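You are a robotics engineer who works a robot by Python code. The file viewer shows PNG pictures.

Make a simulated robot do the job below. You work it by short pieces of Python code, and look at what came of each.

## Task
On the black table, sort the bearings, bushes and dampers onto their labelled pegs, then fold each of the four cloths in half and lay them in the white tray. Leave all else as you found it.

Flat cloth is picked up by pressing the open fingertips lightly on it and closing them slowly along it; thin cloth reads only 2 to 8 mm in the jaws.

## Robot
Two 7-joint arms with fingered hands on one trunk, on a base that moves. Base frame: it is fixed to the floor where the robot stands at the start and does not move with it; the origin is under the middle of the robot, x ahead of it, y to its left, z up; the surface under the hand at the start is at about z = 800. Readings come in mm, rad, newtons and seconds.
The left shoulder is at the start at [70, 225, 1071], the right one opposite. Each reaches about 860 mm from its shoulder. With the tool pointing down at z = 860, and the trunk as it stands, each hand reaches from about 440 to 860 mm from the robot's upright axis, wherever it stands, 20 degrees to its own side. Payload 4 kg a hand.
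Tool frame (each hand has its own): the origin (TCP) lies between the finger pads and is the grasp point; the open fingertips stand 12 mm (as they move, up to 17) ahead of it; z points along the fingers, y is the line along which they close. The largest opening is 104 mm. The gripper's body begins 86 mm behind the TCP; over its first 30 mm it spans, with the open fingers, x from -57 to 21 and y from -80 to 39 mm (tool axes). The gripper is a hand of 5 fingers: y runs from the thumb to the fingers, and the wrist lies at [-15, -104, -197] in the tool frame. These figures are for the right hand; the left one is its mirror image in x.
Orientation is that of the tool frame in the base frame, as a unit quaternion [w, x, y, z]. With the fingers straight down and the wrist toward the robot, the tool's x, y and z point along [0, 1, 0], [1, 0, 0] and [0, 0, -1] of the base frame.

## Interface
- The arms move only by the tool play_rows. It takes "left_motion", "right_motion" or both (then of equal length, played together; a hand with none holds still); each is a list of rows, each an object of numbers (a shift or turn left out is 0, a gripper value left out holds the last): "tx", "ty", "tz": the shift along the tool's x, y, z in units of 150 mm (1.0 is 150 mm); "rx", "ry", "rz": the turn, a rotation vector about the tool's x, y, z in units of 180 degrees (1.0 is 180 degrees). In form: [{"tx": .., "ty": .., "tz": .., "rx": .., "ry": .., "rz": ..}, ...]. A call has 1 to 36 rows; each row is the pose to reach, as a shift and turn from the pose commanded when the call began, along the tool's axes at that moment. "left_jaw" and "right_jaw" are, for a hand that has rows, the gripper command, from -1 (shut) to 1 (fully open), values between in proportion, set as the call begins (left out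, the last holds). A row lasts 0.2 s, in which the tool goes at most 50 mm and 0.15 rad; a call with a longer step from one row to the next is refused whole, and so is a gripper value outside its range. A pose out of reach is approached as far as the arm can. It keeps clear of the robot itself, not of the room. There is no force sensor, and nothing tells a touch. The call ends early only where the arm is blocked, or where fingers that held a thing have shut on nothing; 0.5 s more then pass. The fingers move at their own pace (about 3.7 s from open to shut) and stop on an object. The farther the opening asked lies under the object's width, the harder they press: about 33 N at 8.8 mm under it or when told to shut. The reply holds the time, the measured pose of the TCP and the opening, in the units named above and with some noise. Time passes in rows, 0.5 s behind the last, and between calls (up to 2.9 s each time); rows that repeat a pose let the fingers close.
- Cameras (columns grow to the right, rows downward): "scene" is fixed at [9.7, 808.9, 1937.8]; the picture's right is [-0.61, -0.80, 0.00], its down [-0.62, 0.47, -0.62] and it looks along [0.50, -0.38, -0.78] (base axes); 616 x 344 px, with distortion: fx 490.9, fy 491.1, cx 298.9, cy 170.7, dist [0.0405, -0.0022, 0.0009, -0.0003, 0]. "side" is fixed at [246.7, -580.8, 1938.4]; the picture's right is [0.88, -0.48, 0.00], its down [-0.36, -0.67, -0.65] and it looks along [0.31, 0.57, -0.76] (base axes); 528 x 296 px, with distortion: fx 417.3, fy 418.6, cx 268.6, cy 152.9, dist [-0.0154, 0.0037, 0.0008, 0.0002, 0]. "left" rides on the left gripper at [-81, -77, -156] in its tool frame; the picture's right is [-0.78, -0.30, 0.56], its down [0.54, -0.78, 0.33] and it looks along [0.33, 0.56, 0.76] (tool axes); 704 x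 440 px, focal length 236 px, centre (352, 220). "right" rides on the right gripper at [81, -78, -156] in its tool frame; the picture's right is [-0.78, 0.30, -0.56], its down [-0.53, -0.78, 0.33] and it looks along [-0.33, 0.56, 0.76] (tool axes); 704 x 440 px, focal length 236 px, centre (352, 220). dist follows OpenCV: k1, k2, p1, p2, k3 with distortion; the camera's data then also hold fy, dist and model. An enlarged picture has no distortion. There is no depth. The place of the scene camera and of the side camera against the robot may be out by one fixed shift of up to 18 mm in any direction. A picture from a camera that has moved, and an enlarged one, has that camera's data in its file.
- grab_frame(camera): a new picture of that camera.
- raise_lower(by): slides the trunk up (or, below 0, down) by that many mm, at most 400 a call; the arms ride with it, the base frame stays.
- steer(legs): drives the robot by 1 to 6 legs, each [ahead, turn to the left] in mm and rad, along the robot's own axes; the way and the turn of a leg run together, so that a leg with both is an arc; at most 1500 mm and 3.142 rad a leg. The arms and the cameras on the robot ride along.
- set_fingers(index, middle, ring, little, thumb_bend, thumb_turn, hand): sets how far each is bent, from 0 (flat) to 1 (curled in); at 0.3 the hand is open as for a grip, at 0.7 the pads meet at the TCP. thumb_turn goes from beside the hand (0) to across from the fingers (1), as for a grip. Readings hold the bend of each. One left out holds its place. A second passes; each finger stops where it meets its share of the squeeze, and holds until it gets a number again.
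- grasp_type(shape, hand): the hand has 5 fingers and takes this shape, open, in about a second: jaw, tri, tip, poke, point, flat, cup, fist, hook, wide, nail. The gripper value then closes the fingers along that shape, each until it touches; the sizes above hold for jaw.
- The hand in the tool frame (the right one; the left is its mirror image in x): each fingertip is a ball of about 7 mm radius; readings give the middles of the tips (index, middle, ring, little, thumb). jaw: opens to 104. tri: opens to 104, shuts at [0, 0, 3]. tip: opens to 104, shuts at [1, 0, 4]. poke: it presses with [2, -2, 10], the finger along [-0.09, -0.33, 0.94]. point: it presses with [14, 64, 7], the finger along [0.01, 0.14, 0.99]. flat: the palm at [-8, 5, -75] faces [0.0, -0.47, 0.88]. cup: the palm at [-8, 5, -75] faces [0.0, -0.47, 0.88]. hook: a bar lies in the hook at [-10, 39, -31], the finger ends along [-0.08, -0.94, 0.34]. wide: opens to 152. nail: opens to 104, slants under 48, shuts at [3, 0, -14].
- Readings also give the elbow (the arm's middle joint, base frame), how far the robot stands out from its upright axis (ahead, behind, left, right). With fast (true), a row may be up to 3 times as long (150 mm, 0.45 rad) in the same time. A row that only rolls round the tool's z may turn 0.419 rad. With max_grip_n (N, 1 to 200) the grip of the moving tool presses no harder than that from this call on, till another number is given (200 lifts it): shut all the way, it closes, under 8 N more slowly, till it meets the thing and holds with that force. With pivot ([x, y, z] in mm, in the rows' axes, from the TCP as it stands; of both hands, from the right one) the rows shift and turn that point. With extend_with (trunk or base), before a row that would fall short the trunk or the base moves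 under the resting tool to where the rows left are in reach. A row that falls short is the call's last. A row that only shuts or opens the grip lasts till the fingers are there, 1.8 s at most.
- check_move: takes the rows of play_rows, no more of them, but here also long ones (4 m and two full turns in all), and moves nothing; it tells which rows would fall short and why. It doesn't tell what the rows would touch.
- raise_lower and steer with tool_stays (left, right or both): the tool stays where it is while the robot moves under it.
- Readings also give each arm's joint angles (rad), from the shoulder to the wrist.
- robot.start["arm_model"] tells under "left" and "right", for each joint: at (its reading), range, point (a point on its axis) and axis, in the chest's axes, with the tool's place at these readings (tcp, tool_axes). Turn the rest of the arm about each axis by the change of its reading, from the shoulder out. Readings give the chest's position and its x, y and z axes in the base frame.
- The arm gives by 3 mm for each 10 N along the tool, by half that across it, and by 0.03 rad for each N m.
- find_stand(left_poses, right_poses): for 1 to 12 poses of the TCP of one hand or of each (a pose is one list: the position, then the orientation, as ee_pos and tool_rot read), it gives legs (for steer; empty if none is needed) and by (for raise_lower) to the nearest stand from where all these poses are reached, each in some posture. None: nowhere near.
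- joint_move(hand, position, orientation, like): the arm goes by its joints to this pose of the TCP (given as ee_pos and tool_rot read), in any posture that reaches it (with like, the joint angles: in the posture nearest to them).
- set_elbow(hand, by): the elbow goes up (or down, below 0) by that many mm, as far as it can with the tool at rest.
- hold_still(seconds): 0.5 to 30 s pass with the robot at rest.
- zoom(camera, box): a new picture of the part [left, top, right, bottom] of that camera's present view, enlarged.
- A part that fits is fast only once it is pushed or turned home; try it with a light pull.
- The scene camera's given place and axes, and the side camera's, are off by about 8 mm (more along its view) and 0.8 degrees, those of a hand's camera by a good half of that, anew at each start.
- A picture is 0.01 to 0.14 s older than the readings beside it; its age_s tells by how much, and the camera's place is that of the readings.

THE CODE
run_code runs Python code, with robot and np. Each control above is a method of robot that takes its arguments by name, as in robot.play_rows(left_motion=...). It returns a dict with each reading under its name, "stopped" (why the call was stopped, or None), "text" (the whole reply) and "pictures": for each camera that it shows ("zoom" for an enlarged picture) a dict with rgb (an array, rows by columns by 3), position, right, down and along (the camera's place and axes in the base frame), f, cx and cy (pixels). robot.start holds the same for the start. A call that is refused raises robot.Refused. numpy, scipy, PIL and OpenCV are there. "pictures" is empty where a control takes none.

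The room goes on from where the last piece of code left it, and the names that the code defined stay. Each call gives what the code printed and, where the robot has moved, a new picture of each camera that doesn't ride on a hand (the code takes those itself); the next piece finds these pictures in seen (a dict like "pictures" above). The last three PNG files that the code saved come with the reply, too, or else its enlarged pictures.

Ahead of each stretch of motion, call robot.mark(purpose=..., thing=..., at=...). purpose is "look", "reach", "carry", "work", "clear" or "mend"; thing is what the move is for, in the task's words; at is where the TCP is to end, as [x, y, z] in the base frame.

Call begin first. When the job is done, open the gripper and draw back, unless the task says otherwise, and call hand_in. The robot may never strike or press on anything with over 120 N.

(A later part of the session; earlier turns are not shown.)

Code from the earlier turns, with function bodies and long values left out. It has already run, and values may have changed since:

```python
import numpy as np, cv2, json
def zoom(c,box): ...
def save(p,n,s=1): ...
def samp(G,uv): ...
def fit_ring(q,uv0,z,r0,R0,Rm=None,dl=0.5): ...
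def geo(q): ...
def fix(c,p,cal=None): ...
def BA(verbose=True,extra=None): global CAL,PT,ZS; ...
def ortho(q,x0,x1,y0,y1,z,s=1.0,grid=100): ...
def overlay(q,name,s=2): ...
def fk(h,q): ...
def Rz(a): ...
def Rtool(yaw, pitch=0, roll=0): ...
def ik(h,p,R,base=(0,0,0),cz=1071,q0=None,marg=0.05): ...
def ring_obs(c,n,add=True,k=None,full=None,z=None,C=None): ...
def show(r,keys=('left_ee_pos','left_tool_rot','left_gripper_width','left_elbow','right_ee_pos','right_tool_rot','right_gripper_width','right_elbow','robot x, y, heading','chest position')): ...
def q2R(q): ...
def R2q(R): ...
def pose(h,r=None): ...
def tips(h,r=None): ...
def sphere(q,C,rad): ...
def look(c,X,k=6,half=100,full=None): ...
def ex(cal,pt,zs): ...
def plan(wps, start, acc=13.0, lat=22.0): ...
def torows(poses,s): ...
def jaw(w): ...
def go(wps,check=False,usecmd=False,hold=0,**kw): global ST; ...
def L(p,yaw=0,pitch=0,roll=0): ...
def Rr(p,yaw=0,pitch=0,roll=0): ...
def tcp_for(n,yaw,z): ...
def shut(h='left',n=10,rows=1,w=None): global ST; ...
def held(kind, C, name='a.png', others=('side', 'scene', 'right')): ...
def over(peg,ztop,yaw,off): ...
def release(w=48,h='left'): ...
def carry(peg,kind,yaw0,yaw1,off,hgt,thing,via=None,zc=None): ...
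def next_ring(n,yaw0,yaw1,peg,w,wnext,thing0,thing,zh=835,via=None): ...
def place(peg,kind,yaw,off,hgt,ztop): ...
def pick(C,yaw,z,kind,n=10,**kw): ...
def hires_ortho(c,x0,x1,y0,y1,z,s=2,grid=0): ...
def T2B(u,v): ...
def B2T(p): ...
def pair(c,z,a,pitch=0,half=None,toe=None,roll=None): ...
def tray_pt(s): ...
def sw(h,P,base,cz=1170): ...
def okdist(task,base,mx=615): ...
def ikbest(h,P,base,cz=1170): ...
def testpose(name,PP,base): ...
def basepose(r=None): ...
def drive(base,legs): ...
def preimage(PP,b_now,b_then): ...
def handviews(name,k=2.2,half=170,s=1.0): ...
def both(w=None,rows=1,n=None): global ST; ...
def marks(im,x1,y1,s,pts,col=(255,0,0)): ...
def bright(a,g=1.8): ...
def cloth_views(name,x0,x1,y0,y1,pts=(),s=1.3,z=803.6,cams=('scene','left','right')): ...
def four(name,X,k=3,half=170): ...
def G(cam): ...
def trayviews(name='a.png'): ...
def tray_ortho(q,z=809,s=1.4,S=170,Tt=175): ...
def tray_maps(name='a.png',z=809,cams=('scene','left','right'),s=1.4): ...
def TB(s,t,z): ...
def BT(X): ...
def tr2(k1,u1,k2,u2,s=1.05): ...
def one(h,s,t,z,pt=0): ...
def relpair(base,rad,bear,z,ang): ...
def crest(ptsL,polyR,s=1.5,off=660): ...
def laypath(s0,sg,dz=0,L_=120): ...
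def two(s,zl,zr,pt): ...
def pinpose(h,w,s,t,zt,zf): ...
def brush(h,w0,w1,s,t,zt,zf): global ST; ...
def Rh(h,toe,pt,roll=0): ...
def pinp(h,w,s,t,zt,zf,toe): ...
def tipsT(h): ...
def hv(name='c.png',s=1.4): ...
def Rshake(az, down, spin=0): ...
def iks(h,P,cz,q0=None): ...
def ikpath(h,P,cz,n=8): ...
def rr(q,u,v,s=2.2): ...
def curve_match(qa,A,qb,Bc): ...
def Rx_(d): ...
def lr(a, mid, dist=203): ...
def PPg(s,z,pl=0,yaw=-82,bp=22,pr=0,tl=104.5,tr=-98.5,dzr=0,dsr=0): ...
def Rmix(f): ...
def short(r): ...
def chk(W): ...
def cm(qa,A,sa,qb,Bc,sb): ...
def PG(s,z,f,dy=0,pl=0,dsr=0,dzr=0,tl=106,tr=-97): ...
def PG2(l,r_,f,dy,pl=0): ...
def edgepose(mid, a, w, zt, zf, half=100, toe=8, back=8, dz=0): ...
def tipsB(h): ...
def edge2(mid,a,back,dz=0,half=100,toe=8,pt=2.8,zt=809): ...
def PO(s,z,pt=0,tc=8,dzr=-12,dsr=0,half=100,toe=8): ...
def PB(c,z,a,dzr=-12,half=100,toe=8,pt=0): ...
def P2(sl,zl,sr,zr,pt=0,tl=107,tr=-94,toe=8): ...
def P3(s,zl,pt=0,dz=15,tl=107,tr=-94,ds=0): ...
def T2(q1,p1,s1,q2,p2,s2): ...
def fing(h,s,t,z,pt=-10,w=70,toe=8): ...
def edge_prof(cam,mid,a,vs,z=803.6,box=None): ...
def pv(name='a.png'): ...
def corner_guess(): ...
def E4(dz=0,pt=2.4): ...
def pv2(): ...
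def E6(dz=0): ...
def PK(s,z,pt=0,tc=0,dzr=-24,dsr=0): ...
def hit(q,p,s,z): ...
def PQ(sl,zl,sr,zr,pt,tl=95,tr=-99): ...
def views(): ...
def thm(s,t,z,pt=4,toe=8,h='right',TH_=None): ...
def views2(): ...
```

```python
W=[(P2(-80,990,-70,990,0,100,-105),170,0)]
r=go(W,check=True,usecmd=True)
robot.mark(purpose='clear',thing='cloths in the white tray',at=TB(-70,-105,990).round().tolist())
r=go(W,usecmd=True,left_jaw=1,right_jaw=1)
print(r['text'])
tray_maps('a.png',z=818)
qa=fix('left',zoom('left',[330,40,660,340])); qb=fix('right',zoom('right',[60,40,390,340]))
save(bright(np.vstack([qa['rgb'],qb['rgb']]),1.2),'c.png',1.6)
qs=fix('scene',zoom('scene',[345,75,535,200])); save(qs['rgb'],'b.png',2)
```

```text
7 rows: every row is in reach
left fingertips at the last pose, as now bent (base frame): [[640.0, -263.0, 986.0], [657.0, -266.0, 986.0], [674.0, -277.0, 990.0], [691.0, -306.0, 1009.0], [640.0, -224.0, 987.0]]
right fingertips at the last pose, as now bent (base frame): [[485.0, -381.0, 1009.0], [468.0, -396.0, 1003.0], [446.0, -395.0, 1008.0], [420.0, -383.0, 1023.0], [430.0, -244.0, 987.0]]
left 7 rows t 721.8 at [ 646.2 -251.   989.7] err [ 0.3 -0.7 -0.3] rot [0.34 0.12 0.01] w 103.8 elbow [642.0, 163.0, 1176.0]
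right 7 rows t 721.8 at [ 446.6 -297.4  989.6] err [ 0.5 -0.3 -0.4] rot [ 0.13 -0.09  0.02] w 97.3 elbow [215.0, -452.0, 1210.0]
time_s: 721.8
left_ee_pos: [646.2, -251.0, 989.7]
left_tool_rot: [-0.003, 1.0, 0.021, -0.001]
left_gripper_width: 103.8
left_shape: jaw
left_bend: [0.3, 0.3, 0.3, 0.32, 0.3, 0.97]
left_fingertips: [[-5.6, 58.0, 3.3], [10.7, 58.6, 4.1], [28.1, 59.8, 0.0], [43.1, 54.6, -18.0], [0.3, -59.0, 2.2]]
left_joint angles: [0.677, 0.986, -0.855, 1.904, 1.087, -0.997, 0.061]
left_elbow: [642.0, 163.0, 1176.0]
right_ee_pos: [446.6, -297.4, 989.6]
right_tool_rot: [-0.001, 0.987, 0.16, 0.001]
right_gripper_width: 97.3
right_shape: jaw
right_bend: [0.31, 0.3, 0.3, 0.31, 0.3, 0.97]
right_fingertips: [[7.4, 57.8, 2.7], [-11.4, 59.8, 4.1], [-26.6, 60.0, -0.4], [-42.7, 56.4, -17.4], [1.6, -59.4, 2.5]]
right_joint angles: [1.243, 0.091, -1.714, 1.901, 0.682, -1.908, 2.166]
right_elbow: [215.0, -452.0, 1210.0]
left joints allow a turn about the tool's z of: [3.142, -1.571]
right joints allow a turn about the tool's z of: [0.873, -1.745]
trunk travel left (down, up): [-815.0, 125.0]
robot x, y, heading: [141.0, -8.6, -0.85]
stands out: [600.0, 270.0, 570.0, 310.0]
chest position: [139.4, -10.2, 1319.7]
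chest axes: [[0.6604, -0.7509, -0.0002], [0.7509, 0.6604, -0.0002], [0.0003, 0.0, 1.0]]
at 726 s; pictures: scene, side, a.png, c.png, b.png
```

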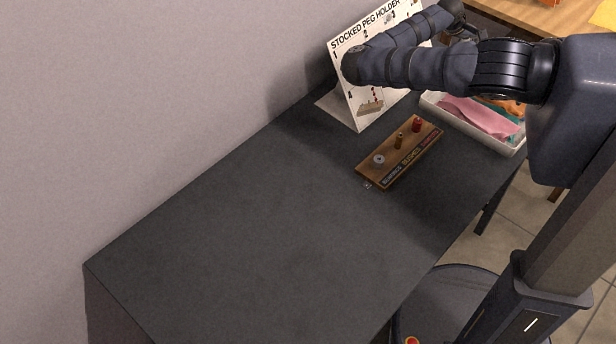

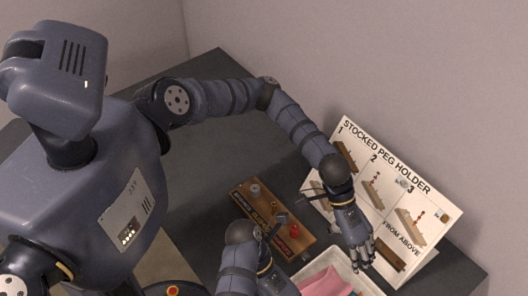

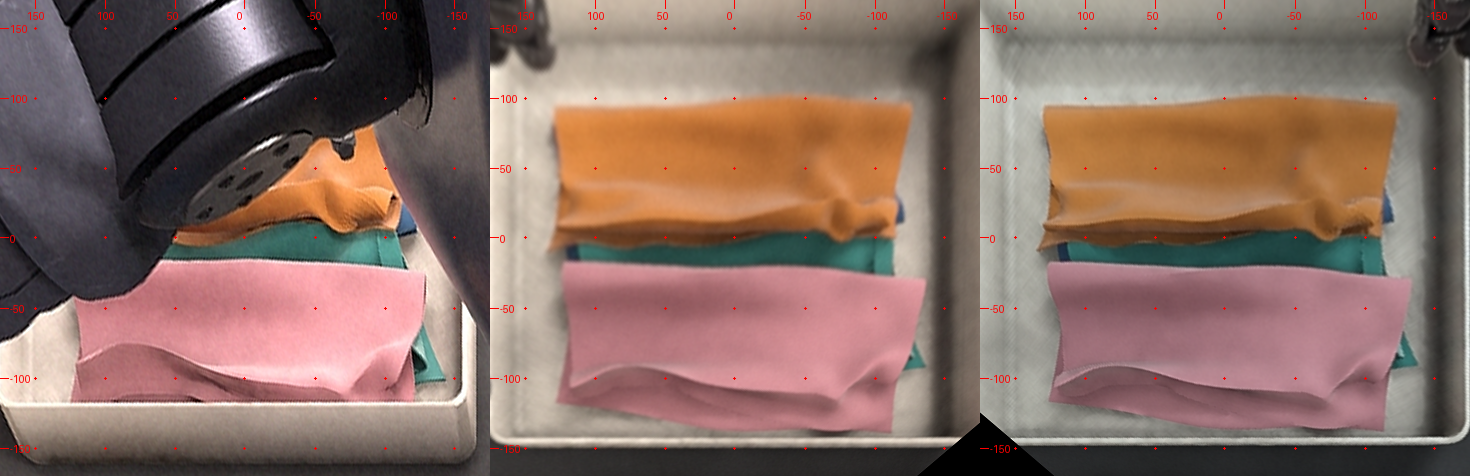

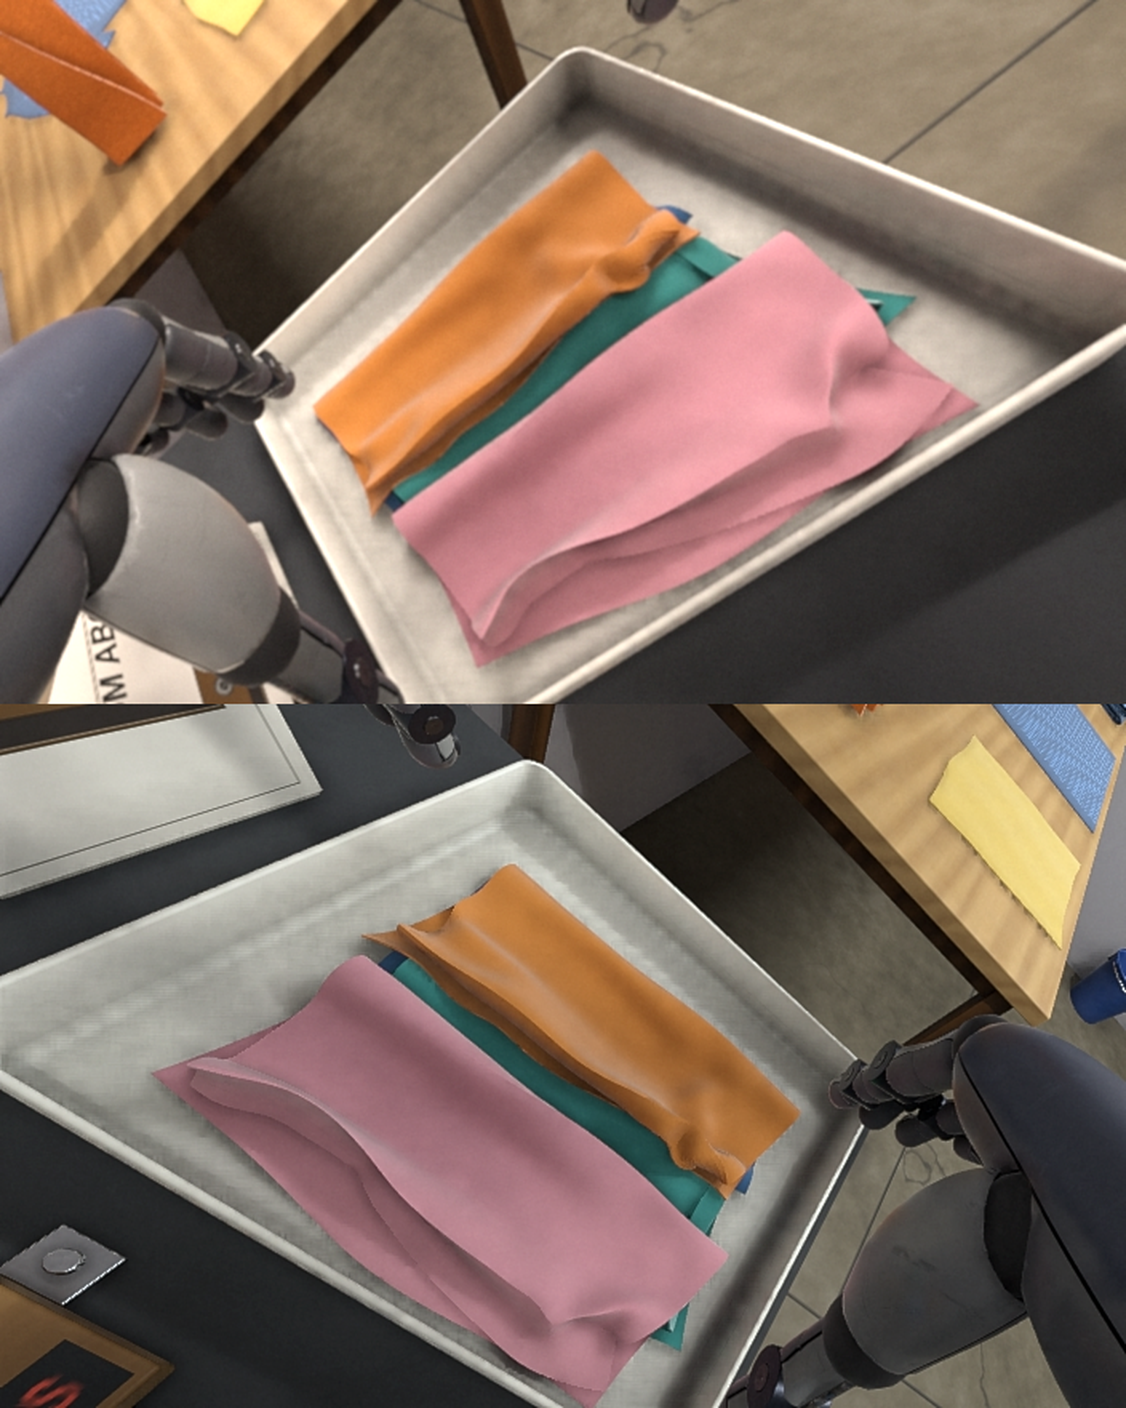

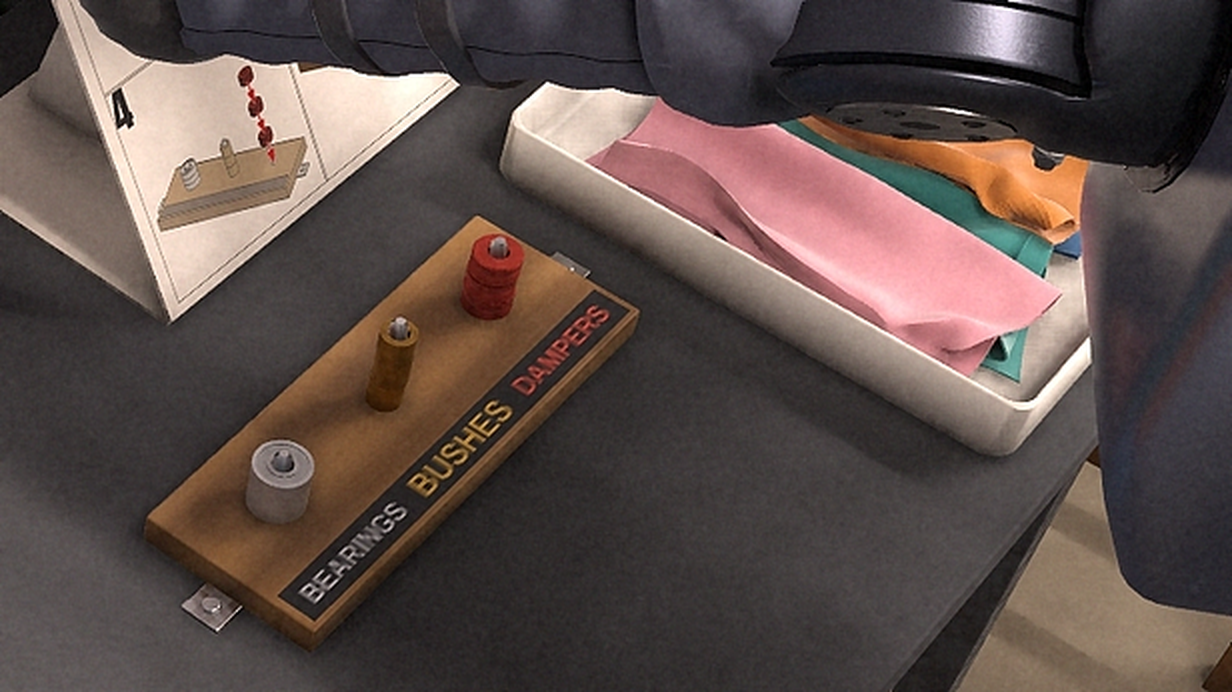

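```python
import cv2
a=robot.start['pictures']['scene']['rgb']; b=robot.grab_frame(camera='scene')['pictures']['scene']['rgb']
c=robot.start['pictures']['side']['rgb']; d=robot.grab_frame(camera='side')['pictures']['side']['rgb']
save(np.vstack([a,b]),'a.png',2); save(np.vstack([c,d]),'b.png',2)
q=zoom('scene',[355,108,445,195]); save(bright(q['rgb'],1.3),'c.png',2)
```

```text
at 731 s; pictures: a.png, b.png, c.png
```

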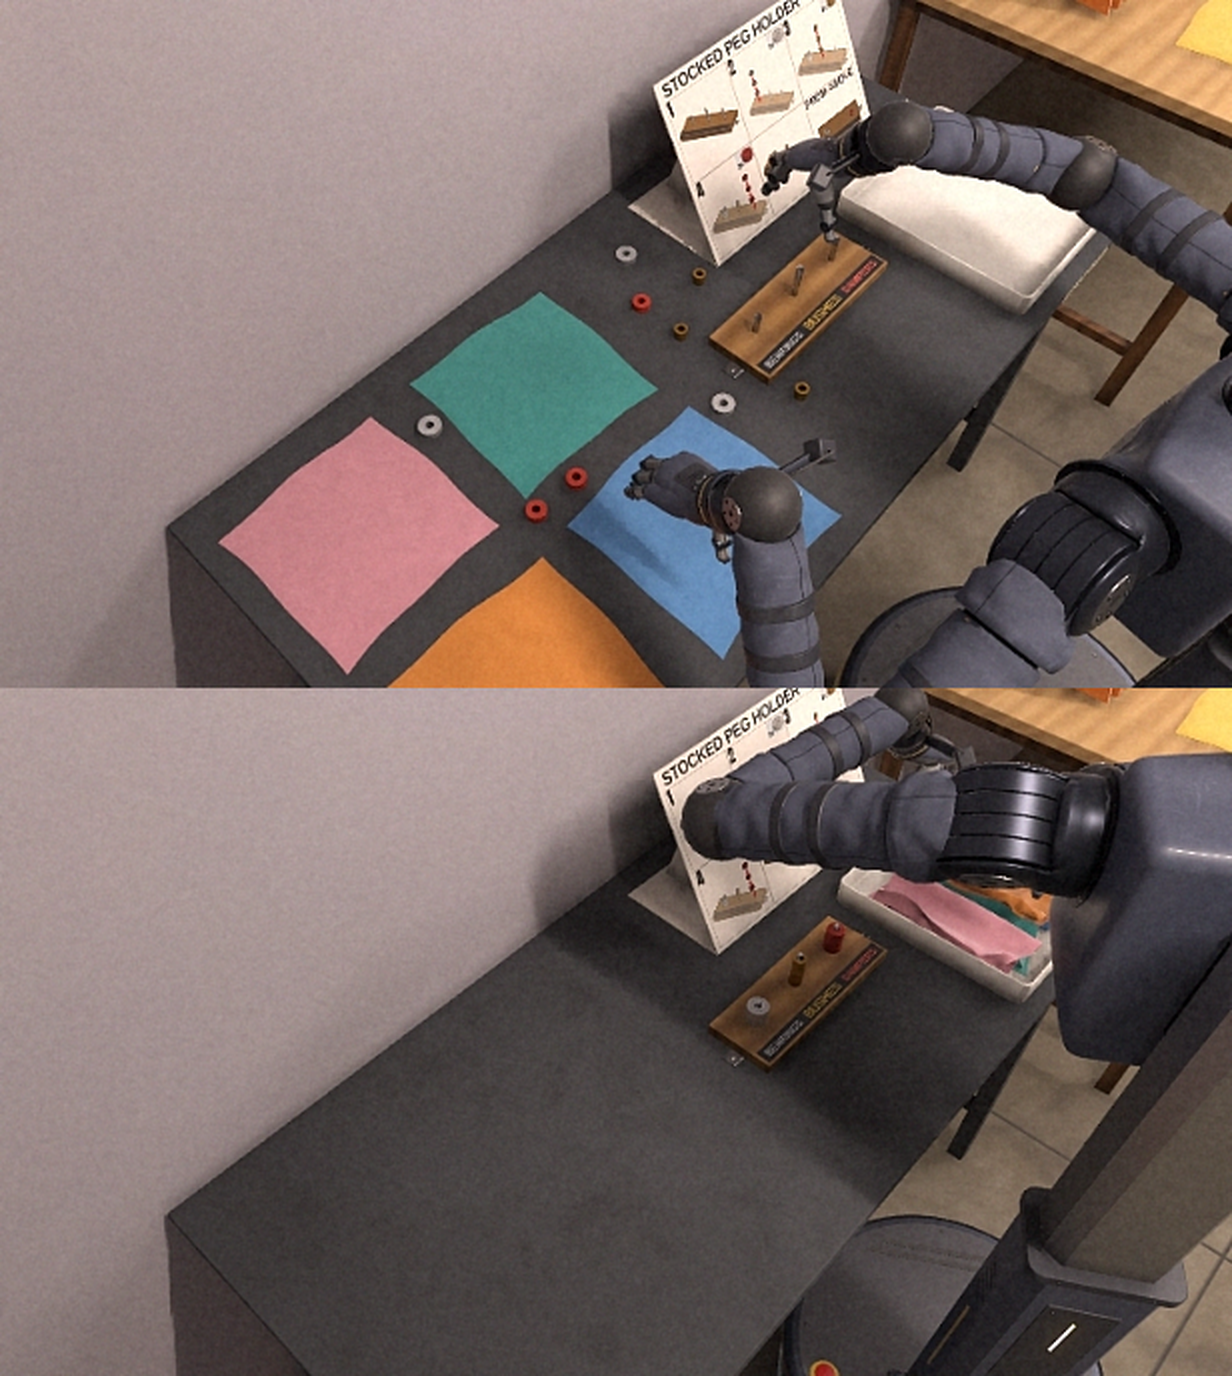

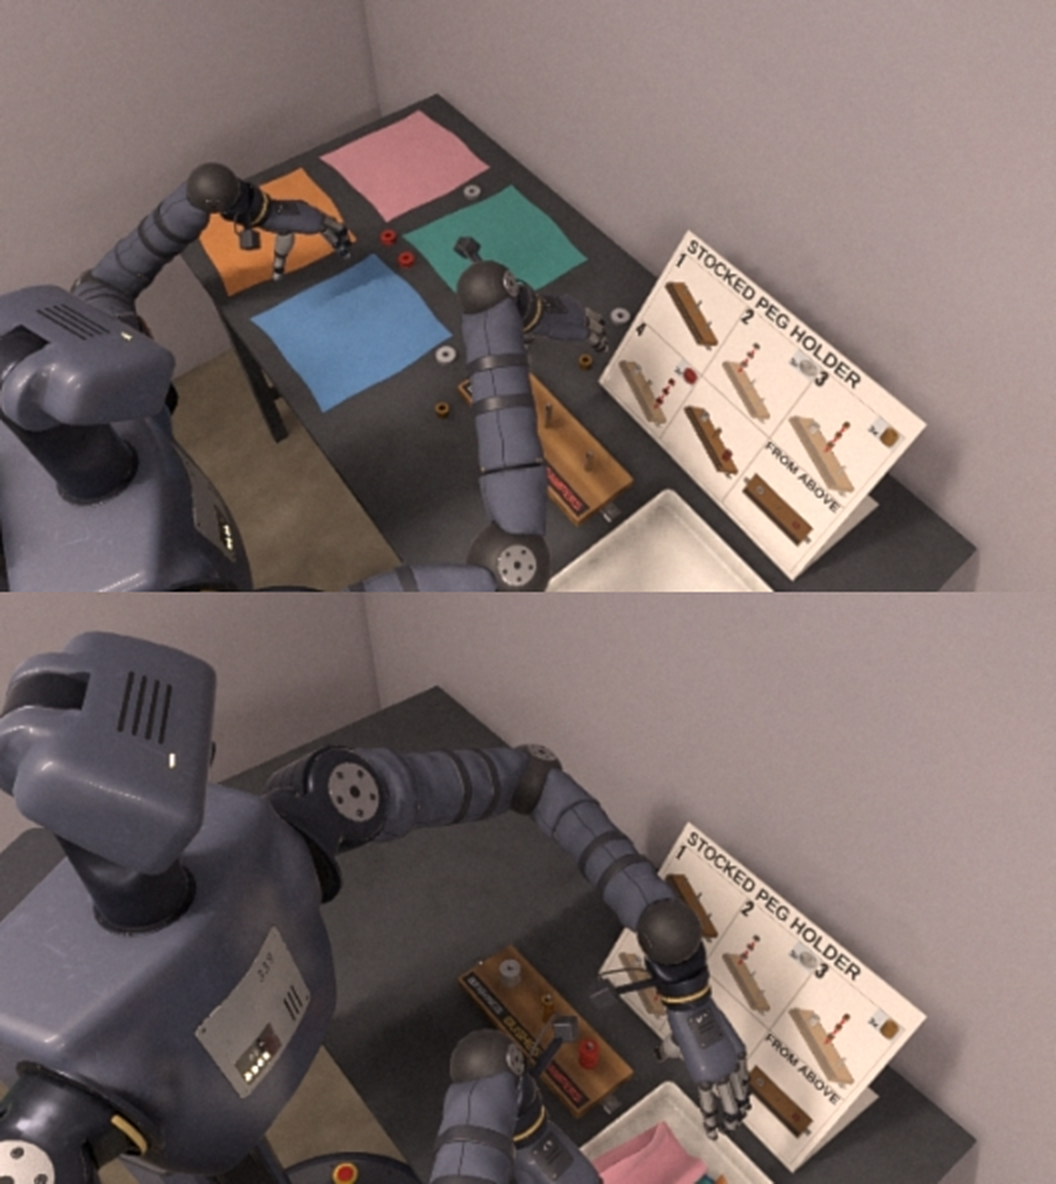

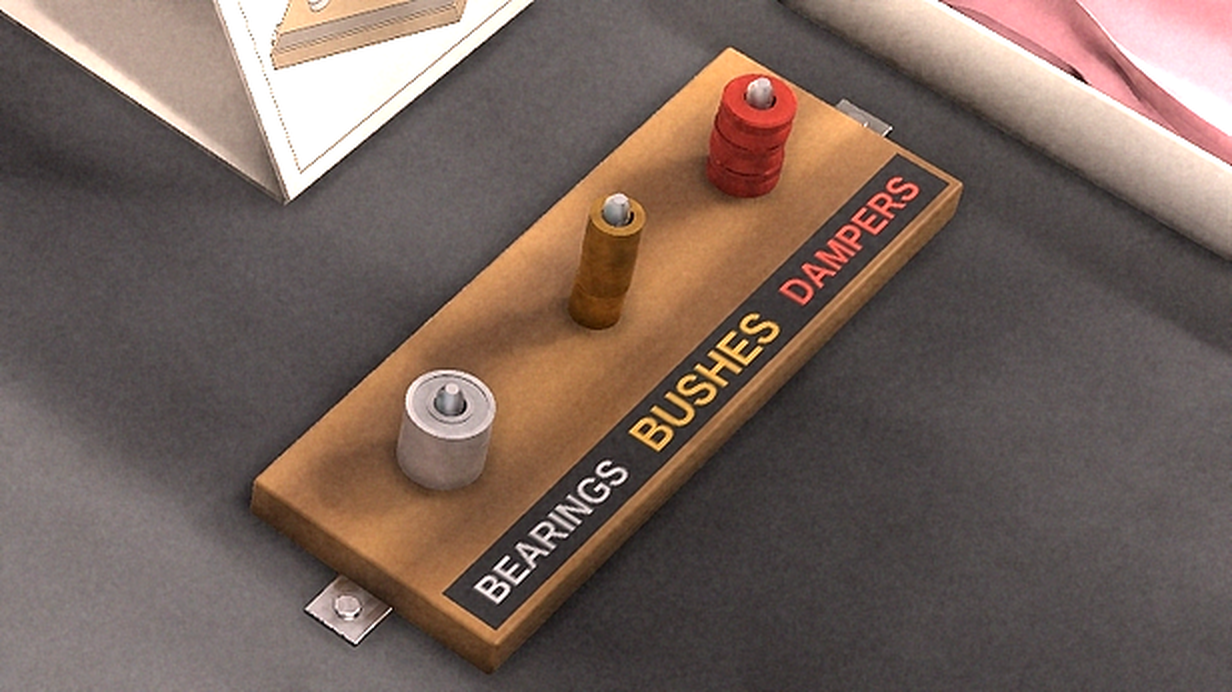

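Request:
hand_in()

```text
Handed in.
```

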